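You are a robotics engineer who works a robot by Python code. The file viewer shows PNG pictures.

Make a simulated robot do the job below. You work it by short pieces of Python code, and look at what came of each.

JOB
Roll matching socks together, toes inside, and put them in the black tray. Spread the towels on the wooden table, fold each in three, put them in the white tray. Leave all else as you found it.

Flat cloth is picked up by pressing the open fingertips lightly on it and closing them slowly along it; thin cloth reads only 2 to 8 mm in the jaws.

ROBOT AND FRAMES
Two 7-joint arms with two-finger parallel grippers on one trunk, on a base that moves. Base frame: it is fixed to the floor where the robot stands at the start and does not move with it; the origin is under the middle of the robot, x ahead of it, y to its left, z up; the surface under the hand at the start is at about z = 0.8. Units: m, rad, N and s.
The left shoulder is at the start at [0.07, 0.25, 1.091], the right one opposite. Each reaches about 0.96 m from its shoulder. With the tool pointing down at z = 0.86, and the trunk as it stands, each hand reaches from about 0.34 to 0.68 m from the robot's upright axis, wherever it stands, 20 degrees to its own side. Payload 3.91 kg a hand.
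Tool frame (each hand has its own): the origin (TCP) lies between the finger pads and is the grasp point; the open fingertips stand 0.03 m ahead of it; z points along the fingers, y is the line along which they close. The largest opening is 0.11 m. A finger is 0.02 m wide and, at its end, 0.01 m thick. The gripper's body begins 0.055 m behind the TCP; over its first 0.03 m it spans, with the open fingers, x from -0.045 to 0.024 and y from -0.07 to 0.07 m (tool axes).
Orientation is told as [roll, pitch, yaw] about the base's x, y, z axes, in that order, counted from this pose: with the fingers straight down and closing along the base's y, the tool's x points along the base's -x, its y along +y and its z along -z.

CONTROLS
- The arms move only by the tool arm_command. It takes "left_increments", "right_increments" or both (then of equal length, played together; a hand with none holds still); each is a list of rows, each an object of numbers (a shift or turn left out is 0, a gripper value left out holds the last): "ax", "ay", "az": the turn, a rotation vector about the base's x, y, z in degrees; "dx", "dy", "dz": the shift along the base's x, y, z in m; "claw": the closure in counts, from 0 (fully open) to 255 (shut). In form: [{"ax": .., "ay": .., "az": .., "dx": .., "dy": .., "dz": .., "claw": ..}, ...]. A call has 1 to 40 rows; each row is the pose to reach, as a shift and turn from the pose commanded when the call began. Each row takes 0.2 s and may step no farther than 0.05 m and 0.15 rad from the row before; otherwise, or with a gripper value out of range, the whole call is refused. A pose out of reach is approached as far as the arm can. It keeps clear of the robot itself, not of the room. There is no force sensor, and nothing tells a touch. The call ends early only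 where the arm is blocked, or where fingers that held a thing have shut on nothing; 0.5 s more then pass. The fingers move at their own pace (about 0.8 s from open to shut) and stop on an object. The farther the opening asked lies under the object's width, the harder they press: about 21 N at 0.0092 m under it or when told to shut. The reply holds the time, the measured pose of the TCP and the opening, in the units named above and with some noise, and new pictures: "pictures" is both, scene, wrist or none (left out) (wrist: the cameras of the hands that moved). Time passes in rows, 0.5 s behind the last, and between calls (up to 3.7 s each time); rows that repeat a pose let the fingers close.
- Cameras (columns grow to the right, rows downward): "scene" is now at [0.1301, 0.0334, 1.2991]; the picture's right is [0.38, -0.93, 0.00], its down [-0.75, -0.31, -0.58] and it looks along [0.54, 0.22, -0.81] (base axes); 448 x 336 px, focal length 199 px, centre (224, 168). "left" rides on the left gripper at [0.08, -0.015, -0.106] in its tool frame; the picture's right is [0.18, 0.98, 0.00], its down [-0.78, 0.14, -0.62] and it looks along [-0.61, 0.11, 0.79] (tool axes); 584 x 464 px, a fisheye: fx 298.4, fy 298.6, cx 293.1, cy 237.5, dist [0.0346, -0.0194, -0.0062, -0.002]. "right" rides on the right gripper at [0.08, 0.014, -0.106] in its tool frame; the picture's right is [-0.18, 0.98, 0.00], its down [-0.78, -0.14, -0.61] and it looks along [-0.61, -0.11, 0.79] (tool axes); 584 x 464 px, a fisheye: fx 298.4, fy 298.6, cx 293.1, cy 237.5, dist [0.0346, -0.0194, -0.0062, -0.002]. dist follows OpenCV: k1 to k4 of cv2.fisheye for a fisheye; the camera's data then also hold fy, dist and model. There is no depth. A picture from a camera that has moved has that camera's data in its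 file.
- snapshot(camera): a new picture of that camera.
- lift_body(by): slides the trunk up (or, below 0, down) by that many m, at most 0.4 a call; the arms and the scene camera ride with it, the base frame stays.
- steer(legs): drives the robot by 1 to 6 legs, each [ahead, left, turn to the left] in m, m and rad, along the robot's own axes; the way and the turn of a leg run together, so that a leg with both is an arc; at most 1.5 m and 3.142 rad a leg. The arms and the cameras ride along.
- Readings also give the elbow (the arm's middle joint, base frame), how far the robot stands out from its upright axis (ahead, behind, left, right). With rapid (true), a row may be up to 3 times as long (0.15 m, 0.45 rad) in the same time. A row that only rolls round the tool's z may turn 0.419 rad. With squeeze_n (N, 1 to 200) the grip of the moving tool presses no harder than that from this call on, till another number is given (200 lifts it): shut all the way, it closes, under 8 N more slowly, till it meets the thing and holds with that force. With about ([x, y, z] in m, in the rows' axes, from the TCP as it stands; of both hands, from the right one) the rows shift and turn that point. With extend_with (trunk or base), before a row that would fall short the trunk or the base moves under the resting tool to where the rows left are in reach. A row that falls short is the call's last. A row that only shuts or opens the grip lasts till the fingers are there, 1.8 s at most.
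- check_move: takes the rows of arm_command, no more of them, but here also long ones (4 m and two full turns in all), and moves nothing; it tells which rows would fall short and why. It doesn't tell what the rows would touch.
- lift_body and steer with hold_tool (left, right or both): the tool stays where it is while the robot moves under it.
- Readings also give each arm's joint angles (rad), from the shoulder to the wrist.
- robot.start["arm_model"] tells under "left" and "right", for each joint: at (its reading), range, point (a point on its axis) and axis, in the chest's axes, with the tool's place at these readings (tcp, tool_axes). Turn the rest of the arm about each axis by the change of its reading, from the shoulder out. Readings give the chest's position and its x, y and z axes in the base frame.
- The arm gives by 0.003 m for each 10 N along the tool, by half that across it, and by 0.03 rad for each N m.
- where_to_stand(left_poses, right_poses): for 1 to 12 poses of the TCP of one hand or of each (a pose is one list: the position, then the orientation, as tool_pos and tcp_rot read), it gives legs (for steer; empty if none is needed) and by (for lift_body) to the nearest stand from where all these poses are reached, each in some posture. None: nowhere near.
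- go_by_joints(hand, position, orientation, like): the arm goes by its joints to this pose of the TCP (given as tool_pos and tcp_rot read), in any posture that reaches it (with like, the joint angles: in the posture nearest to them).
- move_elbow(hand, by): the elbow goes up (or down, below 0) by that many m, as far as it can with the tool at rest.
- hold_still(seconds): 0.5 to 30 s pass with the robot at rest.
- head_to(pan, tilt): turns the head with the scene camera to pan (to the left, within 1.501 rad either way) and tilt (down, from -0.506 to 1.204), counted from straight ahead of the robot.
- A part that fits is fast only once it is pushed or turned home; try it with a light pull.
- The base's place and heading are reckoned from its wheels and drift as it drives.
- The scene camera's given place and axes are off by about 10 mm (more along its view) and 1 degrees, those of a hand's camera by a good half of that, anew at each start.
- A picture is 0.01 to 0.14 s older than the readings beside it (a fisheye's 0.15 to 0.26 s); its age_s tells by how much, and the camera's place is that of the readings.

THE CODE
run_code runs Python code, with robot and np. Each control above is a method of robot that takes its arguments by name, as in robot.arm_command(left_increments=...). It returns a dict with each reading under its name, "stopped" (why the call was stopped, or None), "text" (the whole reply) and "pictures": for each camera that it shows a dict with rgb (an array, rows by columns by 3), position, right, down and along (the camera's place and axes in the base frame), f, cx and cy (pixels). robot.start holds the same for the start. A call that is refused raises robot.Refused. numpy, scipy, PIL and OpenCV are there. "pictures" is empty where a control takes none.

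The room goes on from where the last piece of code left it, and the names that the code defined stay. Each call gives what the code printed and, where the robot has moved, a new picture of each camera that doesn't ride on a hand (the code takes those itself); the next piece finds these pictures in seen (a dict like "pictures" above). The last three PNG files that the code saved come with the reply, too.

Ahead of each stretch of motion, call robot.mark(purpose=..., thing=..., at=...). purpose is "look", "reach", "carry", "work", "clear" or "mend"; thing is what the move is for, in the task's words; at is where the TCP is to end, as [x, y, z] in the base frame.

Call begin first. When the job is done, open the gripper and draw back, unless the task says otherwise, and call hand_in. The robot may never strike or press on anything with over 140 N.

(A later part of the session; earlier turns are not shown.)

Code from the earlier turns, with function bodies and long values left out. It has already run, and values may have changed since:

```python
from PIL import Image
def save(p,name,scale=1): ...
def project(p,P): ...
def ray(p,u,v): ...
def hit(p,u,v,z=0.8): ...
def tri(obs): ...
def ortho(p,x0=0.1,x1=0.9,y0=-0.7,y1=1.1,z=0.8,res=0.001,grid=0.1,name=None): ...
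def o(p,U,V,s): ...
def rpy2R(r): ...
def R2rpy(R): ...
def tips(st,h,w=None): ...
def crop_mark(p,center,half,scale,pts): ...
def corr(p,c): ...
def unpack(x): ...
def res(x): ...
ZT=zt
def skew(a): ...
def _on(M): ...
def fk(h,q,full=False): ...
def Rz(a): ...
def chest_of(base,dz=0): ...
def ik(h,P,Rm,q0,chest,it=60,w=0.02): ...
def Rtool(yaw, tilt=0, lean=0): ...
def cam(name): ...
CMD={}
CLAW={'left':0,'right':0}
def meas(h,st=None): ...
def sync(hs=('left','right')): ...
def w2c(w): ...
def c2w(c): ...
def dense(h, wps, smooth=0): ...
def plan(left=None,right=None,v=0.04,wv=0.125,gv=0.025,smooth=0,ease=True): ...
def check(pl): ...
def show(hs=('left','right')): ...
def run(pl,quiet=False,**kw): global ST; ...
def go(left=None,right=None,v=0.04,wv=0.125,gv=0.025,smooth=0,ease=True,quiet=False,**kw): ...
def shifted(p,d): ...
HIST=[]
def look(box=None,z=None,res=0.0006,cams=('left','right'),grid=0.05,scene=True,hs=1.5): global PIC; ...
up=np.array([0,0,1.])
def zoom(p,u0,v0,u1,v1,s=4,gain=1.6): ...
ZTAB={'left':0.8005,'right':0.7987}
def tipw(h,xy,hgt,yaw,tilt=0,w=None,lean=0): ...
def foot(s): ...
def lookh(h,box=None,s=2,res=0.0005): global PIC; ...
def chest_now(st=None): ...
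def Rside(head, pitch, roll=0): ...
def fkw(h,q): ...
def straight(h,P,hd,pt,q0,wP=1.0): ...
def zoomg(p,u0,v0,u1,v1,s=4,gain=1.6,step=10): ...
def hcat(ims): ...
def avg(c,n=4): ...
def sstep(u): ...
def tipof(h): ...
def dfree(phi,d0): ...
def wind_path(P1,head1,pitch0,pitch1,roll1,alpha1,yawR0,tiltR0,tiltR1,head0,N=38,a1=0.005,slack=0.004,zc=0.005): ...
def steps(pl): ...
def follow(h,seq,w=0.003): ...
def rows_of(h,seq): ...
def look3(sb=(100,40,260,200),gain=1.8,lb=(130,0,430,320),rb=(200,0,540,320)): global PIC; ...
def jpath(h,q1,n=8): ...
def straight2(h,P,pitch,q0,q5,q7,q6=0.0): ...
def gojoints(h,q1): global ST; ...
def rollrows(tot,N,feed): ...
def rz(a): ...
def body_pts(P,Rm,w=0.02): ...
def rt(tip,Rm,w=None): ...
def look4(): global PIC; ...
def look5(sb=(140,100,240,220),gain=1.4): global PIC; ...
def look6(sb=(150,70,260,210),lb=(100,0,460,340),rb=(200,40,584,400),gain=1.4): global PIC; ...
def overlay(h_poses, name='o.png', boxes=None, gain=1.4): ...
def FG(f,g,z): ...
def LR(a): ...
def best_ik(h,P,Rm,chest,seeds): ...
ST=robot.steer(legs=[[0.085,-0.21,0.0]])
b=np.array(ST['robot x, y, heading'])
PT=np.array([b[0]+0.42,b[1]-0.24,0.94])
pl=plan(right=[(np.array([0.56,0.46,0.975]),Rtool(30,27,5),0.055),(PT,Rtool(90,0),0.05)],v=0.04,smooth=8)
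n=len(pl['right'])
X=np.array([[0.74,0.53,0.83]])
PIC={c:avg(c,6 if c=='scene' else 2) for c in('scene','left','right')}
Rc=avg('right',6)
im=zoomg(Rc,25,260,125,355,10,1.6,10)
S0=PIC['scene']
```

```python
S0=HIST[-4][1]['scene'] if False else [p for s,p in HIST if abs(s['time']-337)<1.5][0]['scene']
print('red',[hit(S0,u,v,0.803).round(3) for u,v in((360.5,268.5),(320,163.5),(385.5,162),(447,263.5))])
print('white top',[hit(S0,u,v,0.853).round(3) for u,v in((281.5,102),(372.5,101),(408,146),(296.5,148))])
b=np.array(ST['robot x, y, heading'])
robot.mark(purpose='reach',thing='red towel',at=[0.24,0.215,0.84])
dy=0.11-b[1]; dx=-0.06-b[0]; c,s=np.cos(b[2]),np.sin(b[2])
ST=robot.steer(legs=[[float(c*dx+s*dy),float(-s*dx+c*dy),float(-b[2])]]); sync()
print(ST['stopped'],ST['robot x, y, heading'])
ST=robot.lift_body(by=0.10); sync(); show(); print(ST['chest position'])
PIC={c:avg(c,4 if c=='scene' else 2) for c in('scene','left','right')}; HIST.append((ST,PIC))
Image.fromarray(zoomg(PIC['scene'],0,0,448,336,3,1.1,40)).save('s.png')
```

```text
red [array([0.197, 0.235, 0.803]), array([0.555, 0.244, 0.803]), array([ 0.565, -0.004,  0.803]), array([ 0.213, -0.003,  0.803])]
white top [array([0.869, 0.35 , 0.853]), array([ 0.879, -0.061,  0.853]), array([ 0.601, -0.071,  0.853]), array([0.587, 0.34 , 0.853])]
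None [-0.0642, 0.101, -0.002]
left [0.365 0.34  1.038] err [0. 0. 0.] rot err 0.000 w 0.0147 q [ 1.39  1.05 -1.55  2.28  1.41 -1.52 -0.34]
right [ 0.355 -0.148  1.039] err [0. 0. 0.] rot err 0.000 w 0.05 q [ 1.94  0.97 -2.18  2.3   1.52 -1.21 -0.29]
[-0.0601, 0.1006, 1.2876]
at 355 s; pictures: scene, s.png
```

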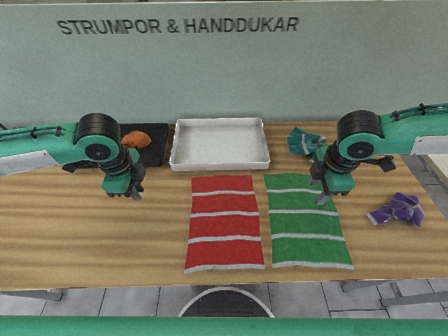

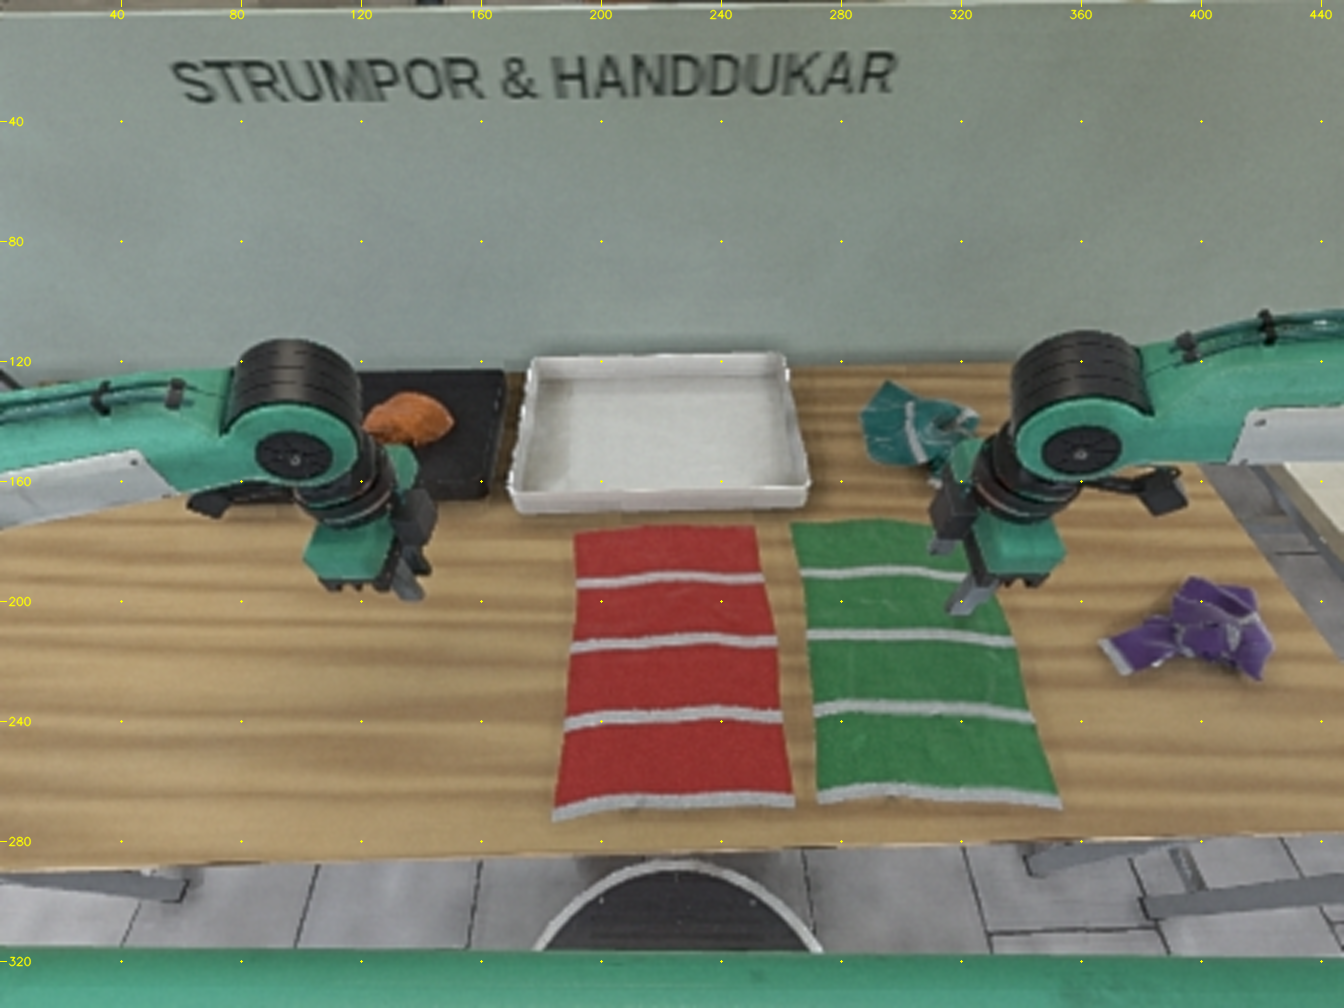

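```python
ortho(PIC['scene'],0.12,0.92,-0.72,0.42,0.803,0.00075,0.05,'o.png')
```

```text
at 355 s; pictures: o.png
```

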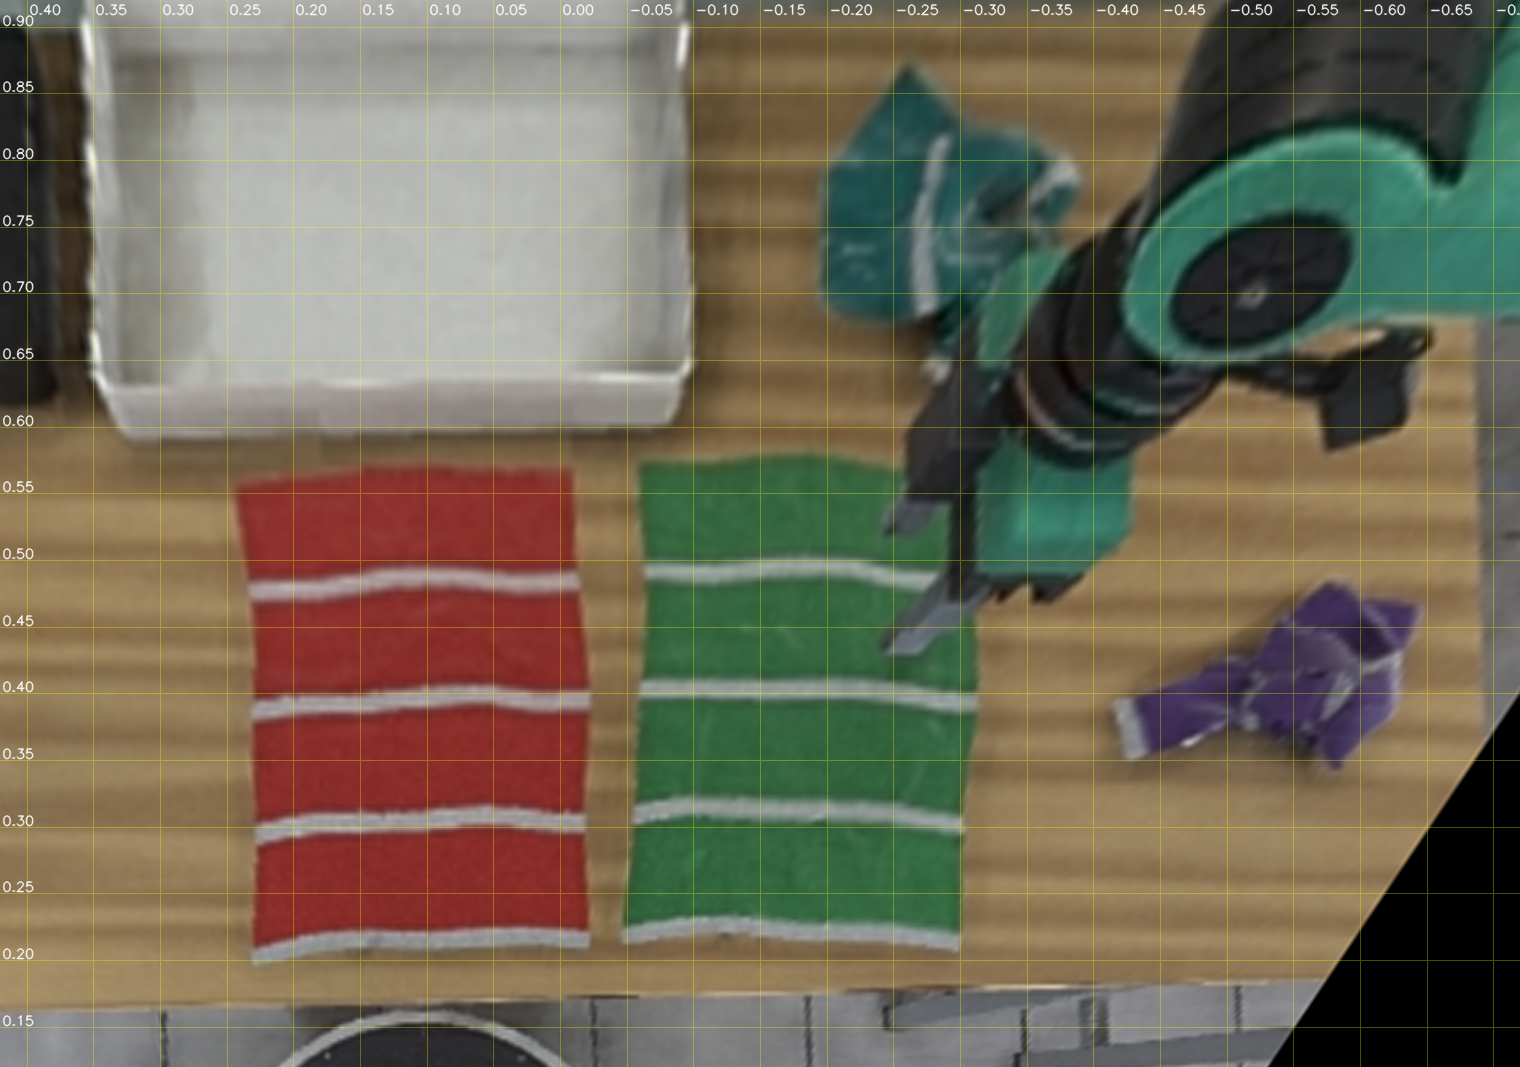

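```python
YAW={'left':-90,'right':90}
def TW(h,xy,hgt,fwd=0,w=None,yaw=0):
    # jaws close along the towel's length (heading yaw); fwd>0: fingers point ahead
    return tipw(h,xy,hgt,YAW[h]+yaw,fwd if h=='left' else -fwd,w)
print(TW('left',(0,0),0,20)[1][:,2],TW('right',(0,0),0,20)[1][:,2])
L=[TW('left',(0.255,0.235),0.09,0,0.046),TW('left',(0.230,0.21),0.03,0,0.046)]
Rr=[TW('right',(0.26,-0.03),0.09,0,0.046),TW('right',(0.239,0.0),0.03,0,0.046)]
pl=plan(left=L,right=Rr,v=0.04,smooth=12); t=check(pl); print(len(pl['left']),t)
def lookT(box,z=None,res=0.0005,raw=(60,0,540,330),sbox=None,gain=1.25):
    global PIC
    PIC={c:avg(c,2) for c in('scene','left','right')}; HIST.append((ST,PIC))
    Image.fromarray(hcat([zoomg(PIC[c],*raw,2,gain,40) for c in('left','right')])).save('h.png')
    Image.fromarray(hcat([ortho(PIC[c],*box,z=ZT if z is None else z,res=res,grid=0.05) for c in('left','scene','right')])).save('o.png')
if 'every row is in reach' in t:
    robot.mark(purpose='reach',thing='red towel: near corners',at=[0.239,0.0,0.83])
    run(pl); lookT((0.15,0.45,-0.05,0.27))
```

```text
[ 0.342  0.    -0.94 ] [ 0.342 -0.    -0.94 ]
8 every row is in reach
left [0.23  0.211 0.86 ] err [ 0.     0.001 -0.   ] rot err 0.004 w 0.0464 q [ 0.99  0.65 -1.82  2.3   0.82 -1.47  0.2 ]
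right [ 0.239 -0.     0.859] err [-0.    -0.     0.001] rot err 0.005 w 0.0468 q [ 1.39  0.44 -2.22  2.27  0.92 -1.16  0.44]
at 358 s; pictures: scene, h.png, o.png
```

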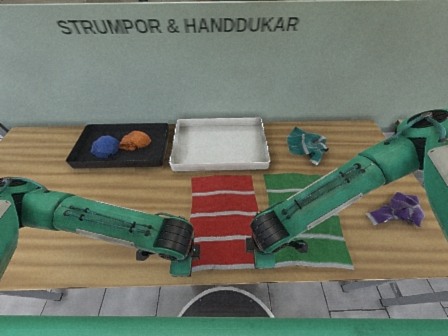

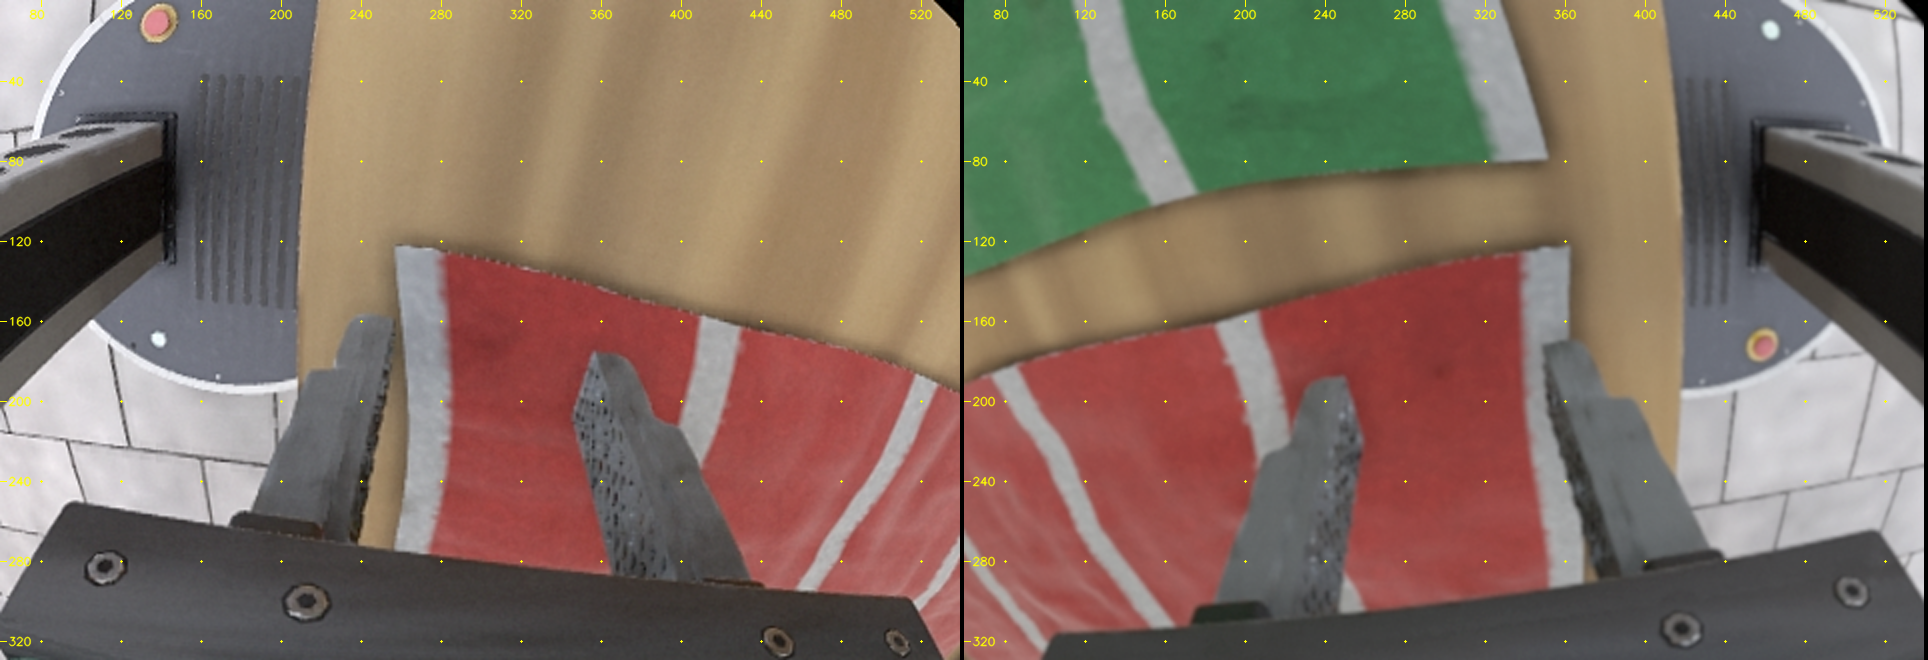

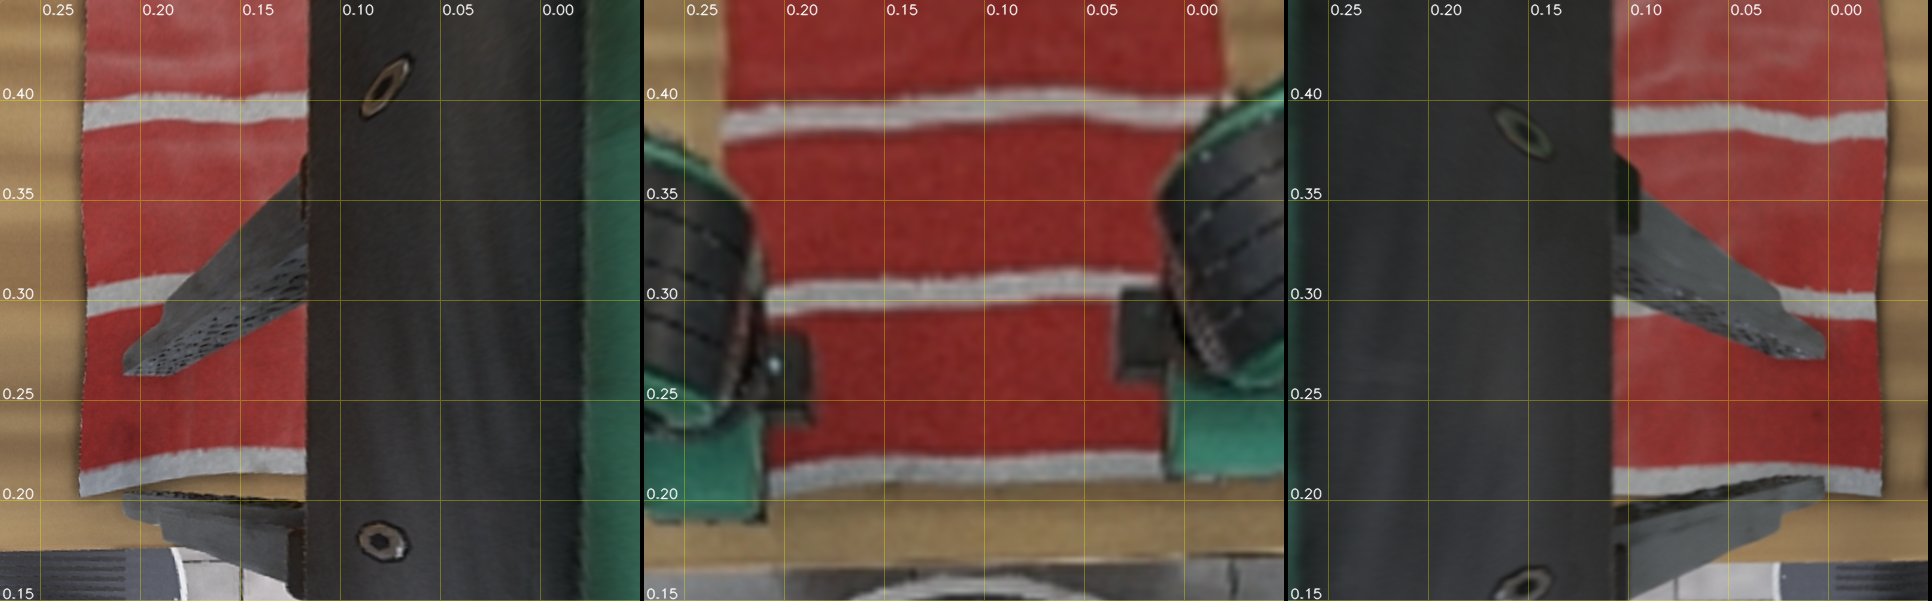

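```python
def press(targets,want=0.0022,v=0.014):
    # targets: {hand:(P,R,w)}; go down, then correct the height if the touch is too light or too hard
    go(**{h:[t] for h,t in targets.items()},v=v,quiet=True)
    for k in range(3):
        e={h:meas(h)[0][2]-CMD[h][0][2] for h in targets}; print('press',{h:round(x,4) for h,x in e.items()},{h:round(meas(h)[0][2],4) for h in targets})
        fix={h:[(CMD[h][0]-up*(min(0.003,want+0.0008-x) if x<0.0014 else 0),CMD[h][1],c2w(CLAW[h]))] for h,x in e.items()}
        if all(x>=0.0014 for x in e.values()): break
        run(fix,quiet=True)
def pinch(dirs,gv=0.008,squeeze=14,keep=1.0):
    # dirs: {hand: unit vector toward the finger that stays put}
    seq={}
    w0=max(c2w(CLAW[h]) for h in dirs); n=int(np.ceil((w0-0.005)/gv))
    for h,d in dirs.items():
        P,Rm=CMD[h]; w=c2w(CLAW[h]); d=np.array(d,float)
        seq[h]=[(P+d*keep*(w-wi)/2,Rm,wi) for wi in np.linspace(w,0.006,n+1)[1:]]
        seq[h].append((seq[h][-1][0],Rm,0.0))
    return run(seq,squeeze_n=squeeze)
robot.mark(purpose='reach',thing='red towel: near corners',at=[0.233,-0.005,0.829])
press({'left':TW('left',(0.236,0.209),0.0,0,0.046),'right':TW('right',(0.233,-0.005),0.0,0,0.046)})
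pinch({'left':(1,0,0),'right':(1,0,0)})
lookT((0.15,0.45,-0.05,0.27))
```

```text
press {'left': np.float64(0.0005), 'right': np.float64(0.0028)} {'left': np.float64(0.831), 'right': np.float64(0.8315)}
press {'left': np.float64(0.0015), 'right': np.float64(0.0028)} {'left': np.float64(0.8295), 'right': np.float64(0.8315)}
left [0.256 0.209 0.83 ] err [0.    0.    0.002] rot err 0.003 w 0.0021 q [ 0.98  0.64 -1.82  2.19  0.81 -1.4   0.12]
right [ 0.253 -0.004  0.831] err [0.    0.001 0.003] rot err 0.004 w 0.0021 q [ 1.35  0.46 -2.23  2.18  0.91 -1.12  0.37]
at 362 s; pictures: scene, h.png, o.png
```

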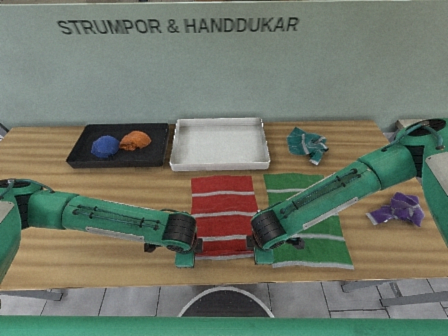

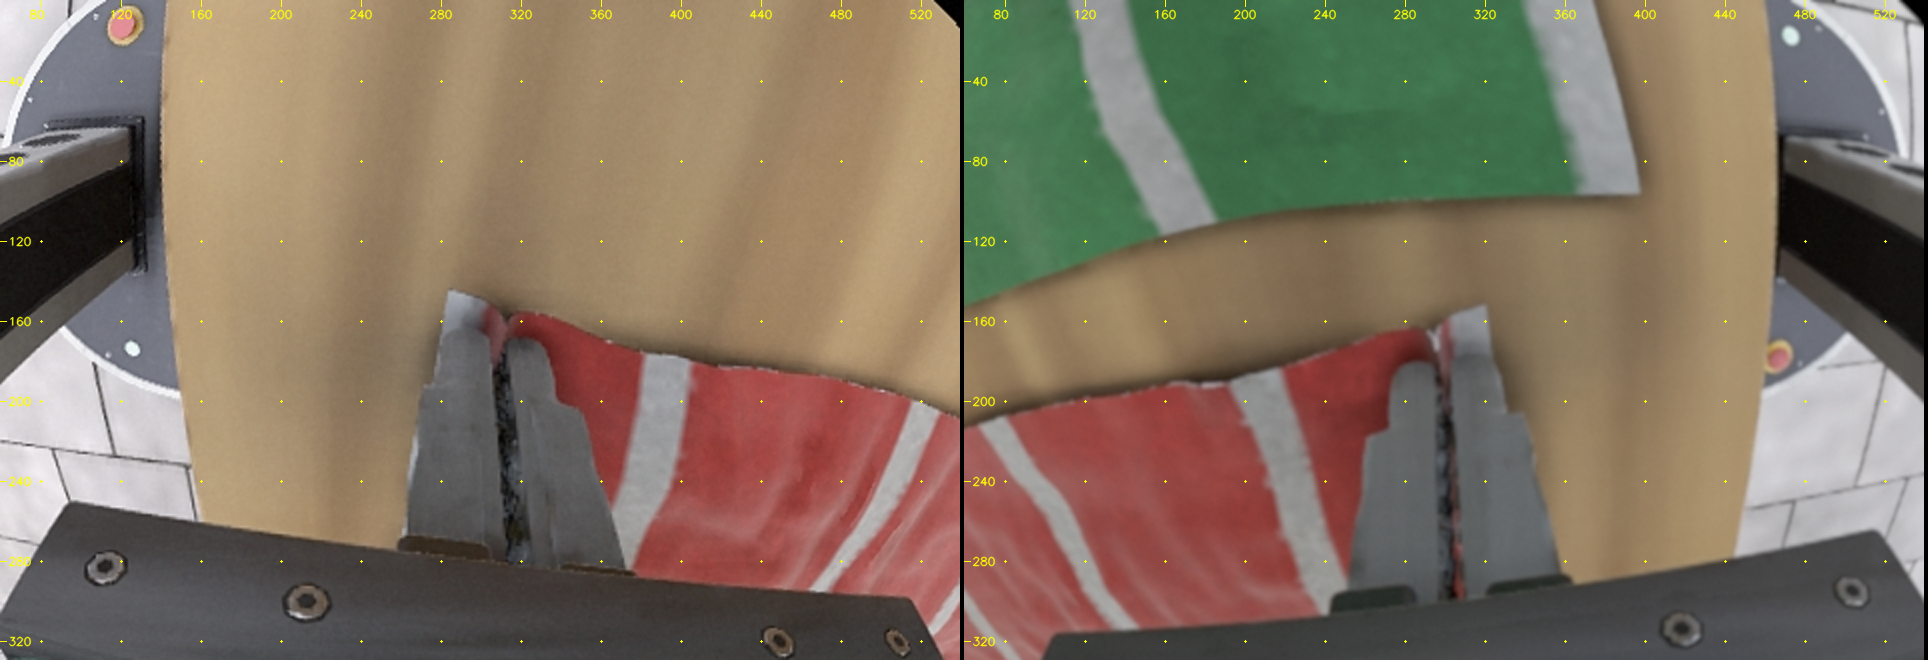

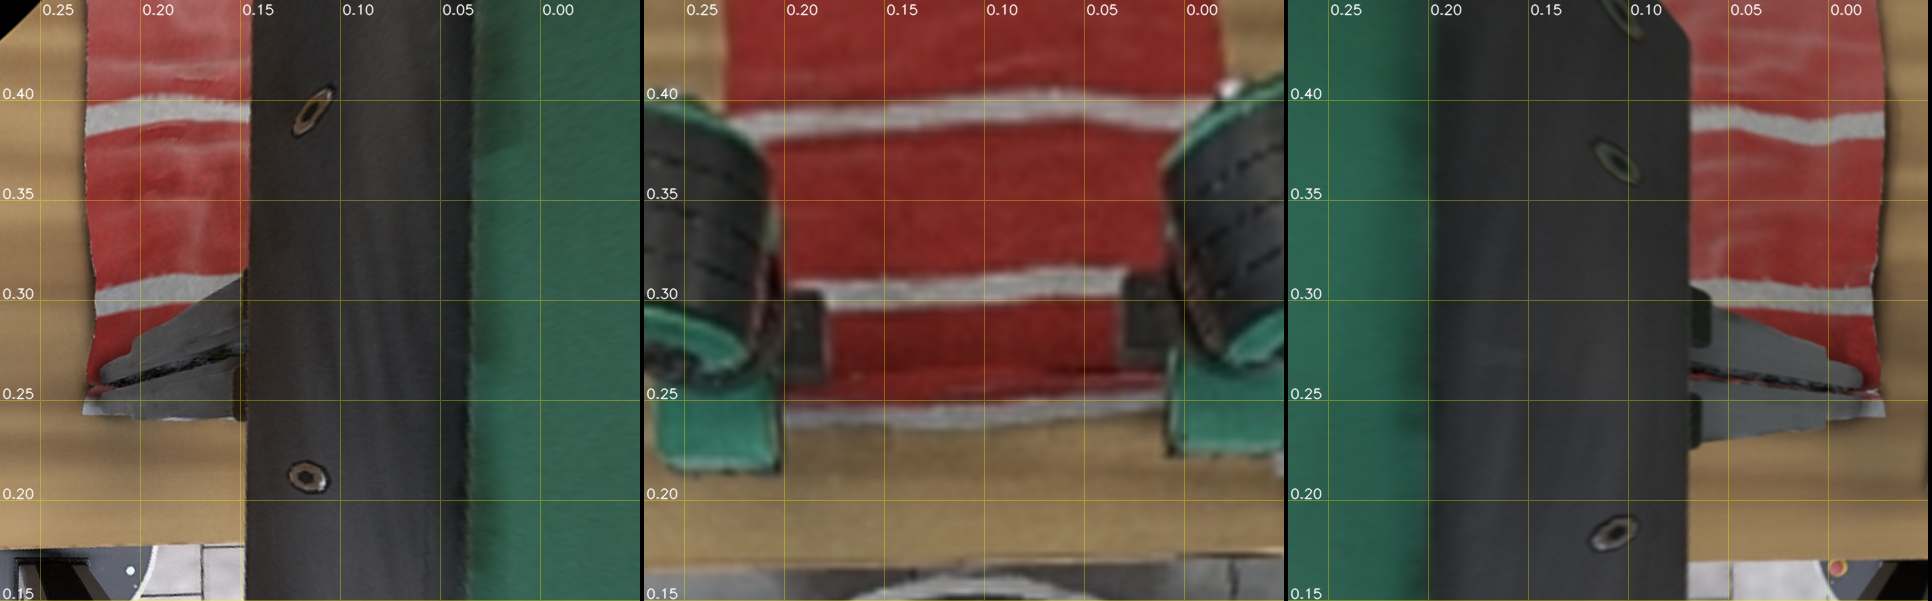

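```python
def fold_path(h,x1y1,H=0.056,hend=0.012,tilt=35,yaw=0,n=8):
    t0=tipof(h); d=np.array(x1y1)-t0[:2]; sgn=np.sign(d@np.array([np.cos(np.radians(yaw)),np.sin(np.radians(yaw))]))
    h0=t0[2]-ZTAB[h]; W=[]
    for u in np.linspace(0,1,n+1)[1:]:
        a=np.pi*u; f=0.5*(1-np.cos(a))*0.75+0.25*u
        W.append(TW(h,t0[:2]+d*f,h0+(hend-h0)*u+(H-hend/2)*np.sin(a)**0.9,-sgn*tilt*sstep((u-0.1)/0.85),0.0,yaw))
    return W
pl=plan(left=fold_path('left',(0.381,0.209)),right=fold_path('right',(0.378,-0.005)),v=0.022,wv=0.1,smooth=6); t=check(pl); print(len(pl['left']),t)
if 'every row is in reach' in t:
    robot.mark(purpose='work',thing='red towel: fold the near third over',at=[float(x) for x in pl['right'][-1][0]])
    run(pl); lookT((0.25,0.6,-0.05,0.27))
```

```text
10 every row is in reach
left [0.399 0.21  0.837] err [0.001 0.001 0.   ] rot err 0.006 w 0.0021 q [ 1.08  0.48 -1.63  1.49  1.68 -1.57 -0.55]
right [ 0.395 -0.004  0.836] err [0.    0.001 0.   ] rot err 0.005 w 0.0021 q [ 1.33  0.39 -2.02  1.48  1.95 -1.31 -0.61]
at 365 s; pictures: scene, h.png, o.png
```

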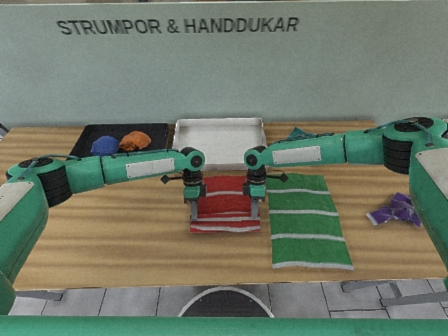

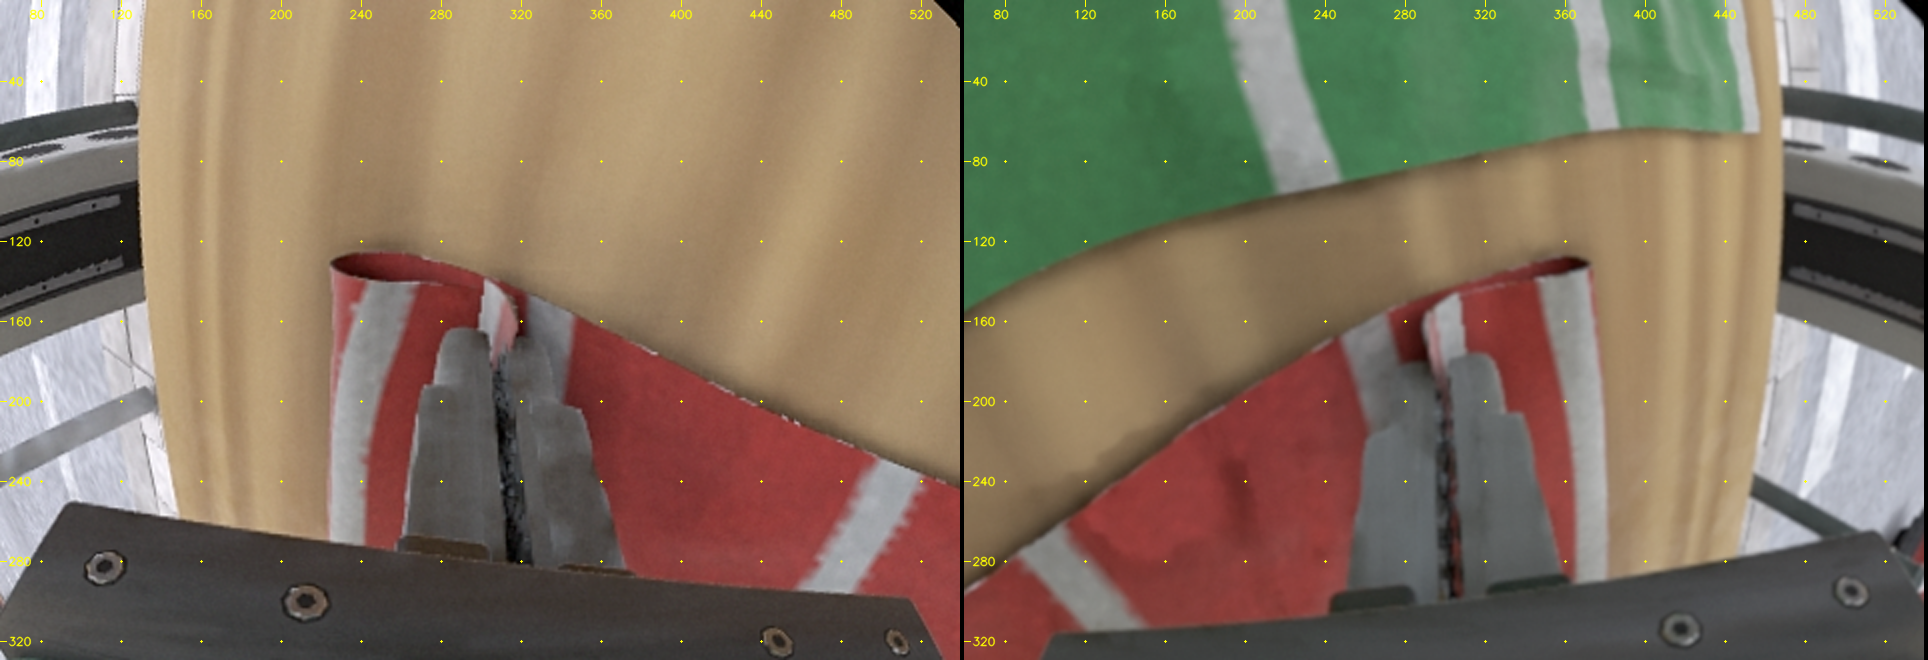

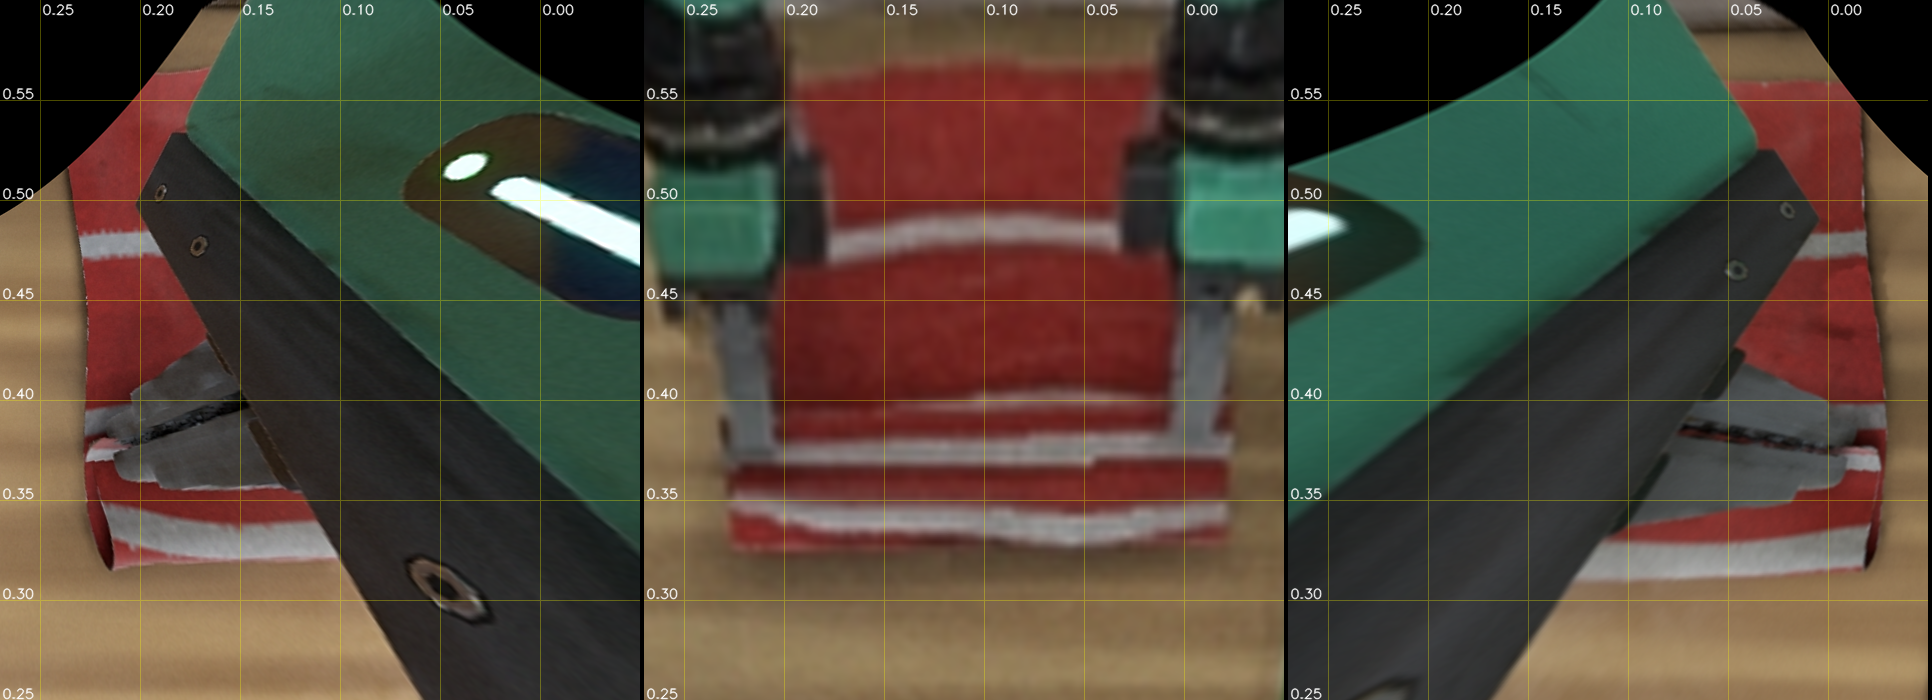

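```python
def release_path(h,sgn,w=0.046,run_=0.065,yaw=0):
    P,Rm=CMD[h]; fw=np.array([np.cos(np.radians(yaw)),np.sin(np.radians(yaw)),0])*sgn
    yv=Rm[:,1]*np.sign(Rm[2,1])       # toward the upper finger
    return [(P+yv*0.012,Rm,0.026),(P+yv*w/2+fw*0.008,Rm,w),(P+yv*w/2+fw*run_+up*0.002,Rm,w)]
pl=plan(left=release_path('left',1),right=release_path('right',1),v=0.02,gv=0.014,smooth=6); t=check(pl); print(len(pl['left']),t)
if 'every row is in reach' in t:
    robot.mark(purpose='clear',thing='red towel: let the hem go',at=[float(x) for x in pl['right'][-1][0]])
    run(pl); lookT((0.25,0.6,-0.05,0.27))
```

```text
8 every row is in reach
left [0.445 0.21  0.852] err [0.001 0.001 0.   ] rot err 0.003 w 0.0462 q [ 1.12  0.43 -1.61  1.36  1.71 -1.62 -0.64]
right [ 0.442 -0.005  0.851] err [0.    0.    0.001] rot err 0.004 w 0.0464 q [ 1.35  0.35 -1.99  1.34  1.99 -1.4  -0.7 ]
at 367 s; pictures: scene, h.png, o.png
```

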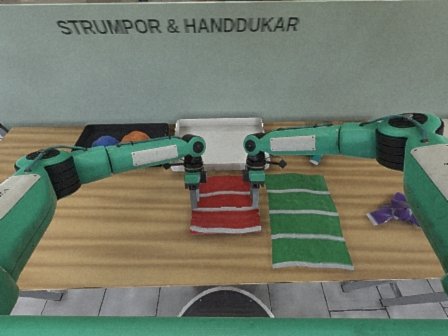

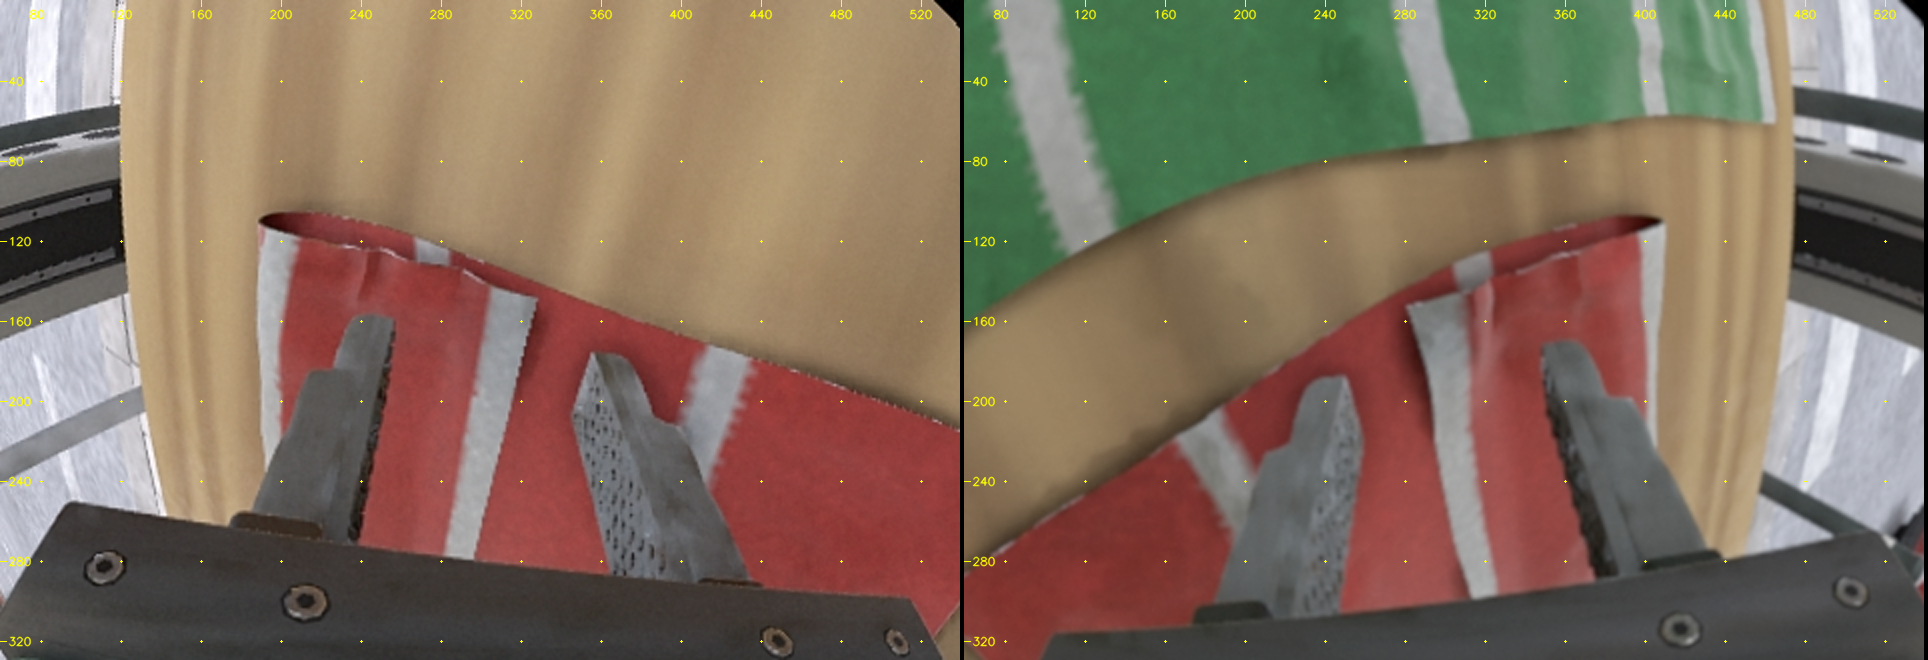

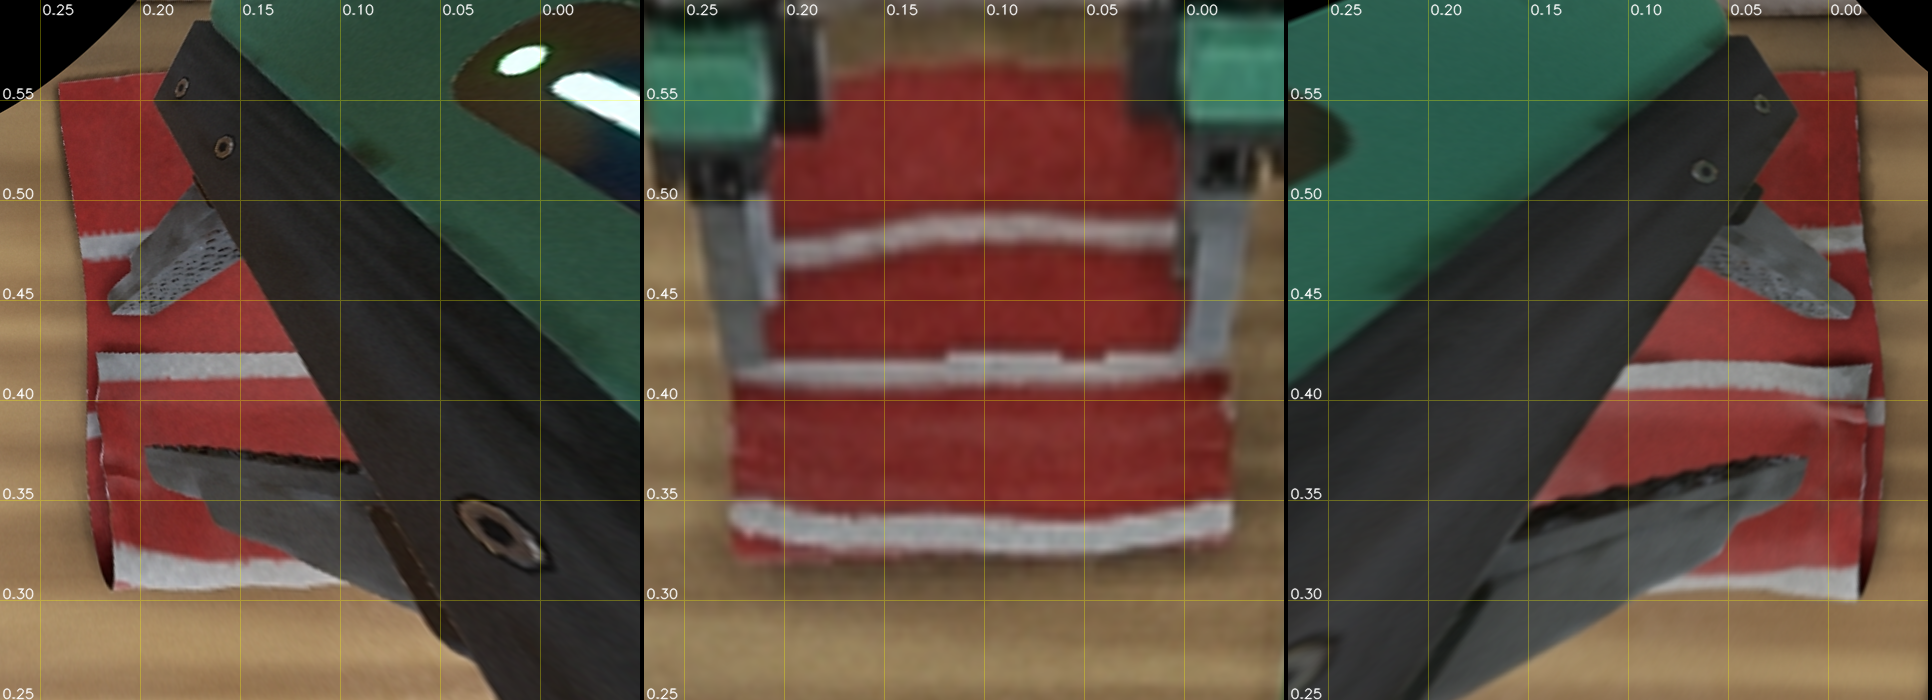

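```python
def approach_press(paths,want=0.0022,v=0.035,smooth=10):
    # paths: {hand:[waypoints]}; the last waypoint is the pressed pose. The last 2 cm are slow.
    pl=plan(**{h:W[:-1]+[(W[-1][0]-W[-1][1][:,2]*0.018,W[-1][1],W[-1][2])] for h,W in paths.items()},v=v,smooth=smooth)
    for h,W in paths.items(): pl[h]+=[(W[-1][0]-W[-1][1][:,2]*0.007,W[-1][1],W[-1][2]),W[-1]]
    t=check(pl)
    if 'every row is in reach' not in t: print(t); raise RuntimeError('not in reach')
    run(pl,quiet=True)
    for k in range(3):
        e={h:meas(h)[0][2]-CMD[h][0][2] for h in paths}; print('press',{h:float(round(x,4)) for h,x in e.items()},{h:float(round(meas(h)[0][2],4)) for h in paths})
        if all(x>=0.0012 for x in e.values()): break
        run({h:[(CMD[h][0]-up*(min(0.003,want+0.0008-x) if x<0.0012 else 0),CMD[h][1],c2w(CLAW[h]))] for h,x in e.items()},quiet=True)
robot.mark(purpose='reach',thing='red towel: far corners',at=[0.534,0.007,0.829])
approach_press({'left':[TW('left',(0.49,0.214),0.045,-12,0.046),TW('left',(0.532,0.217),-0.002,0,0.046)],
                'right':[TW('right',(0.49,0.002),0.045,-12,0.046),TW('right',(0.533,0.007),0.0,0,0.046)]})
pinch({'left':(-1,0,0),'right':(-1,0,0)})
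lookT((0.28,0.62,-0.05,0.27))
```

```text
press {'left': 0.0037, 'right': 0.0009} {'left': 0.8322, 'right': 0.8296}
press {'left': 0.0037, 'right': 0.0029} {'left': 0.8322, 'right': 0.8295}
left [0.513 0.218 0.832] err [0.001 0.001 0.004] rot err 0.003 w 0.0021 q [ 1.16  0.51 -1.68  1.54  1.2  -1.26 -0.45]
right [0.514 0.007 0.829] err [0.001 0.    0.003] rot err 0.008 w 0.0021 q [ 1.45  0.34 -2.12  1.49  1.48 -0.97 -0.36]
at 372 s; pictures: scene, h.png, o.png
```

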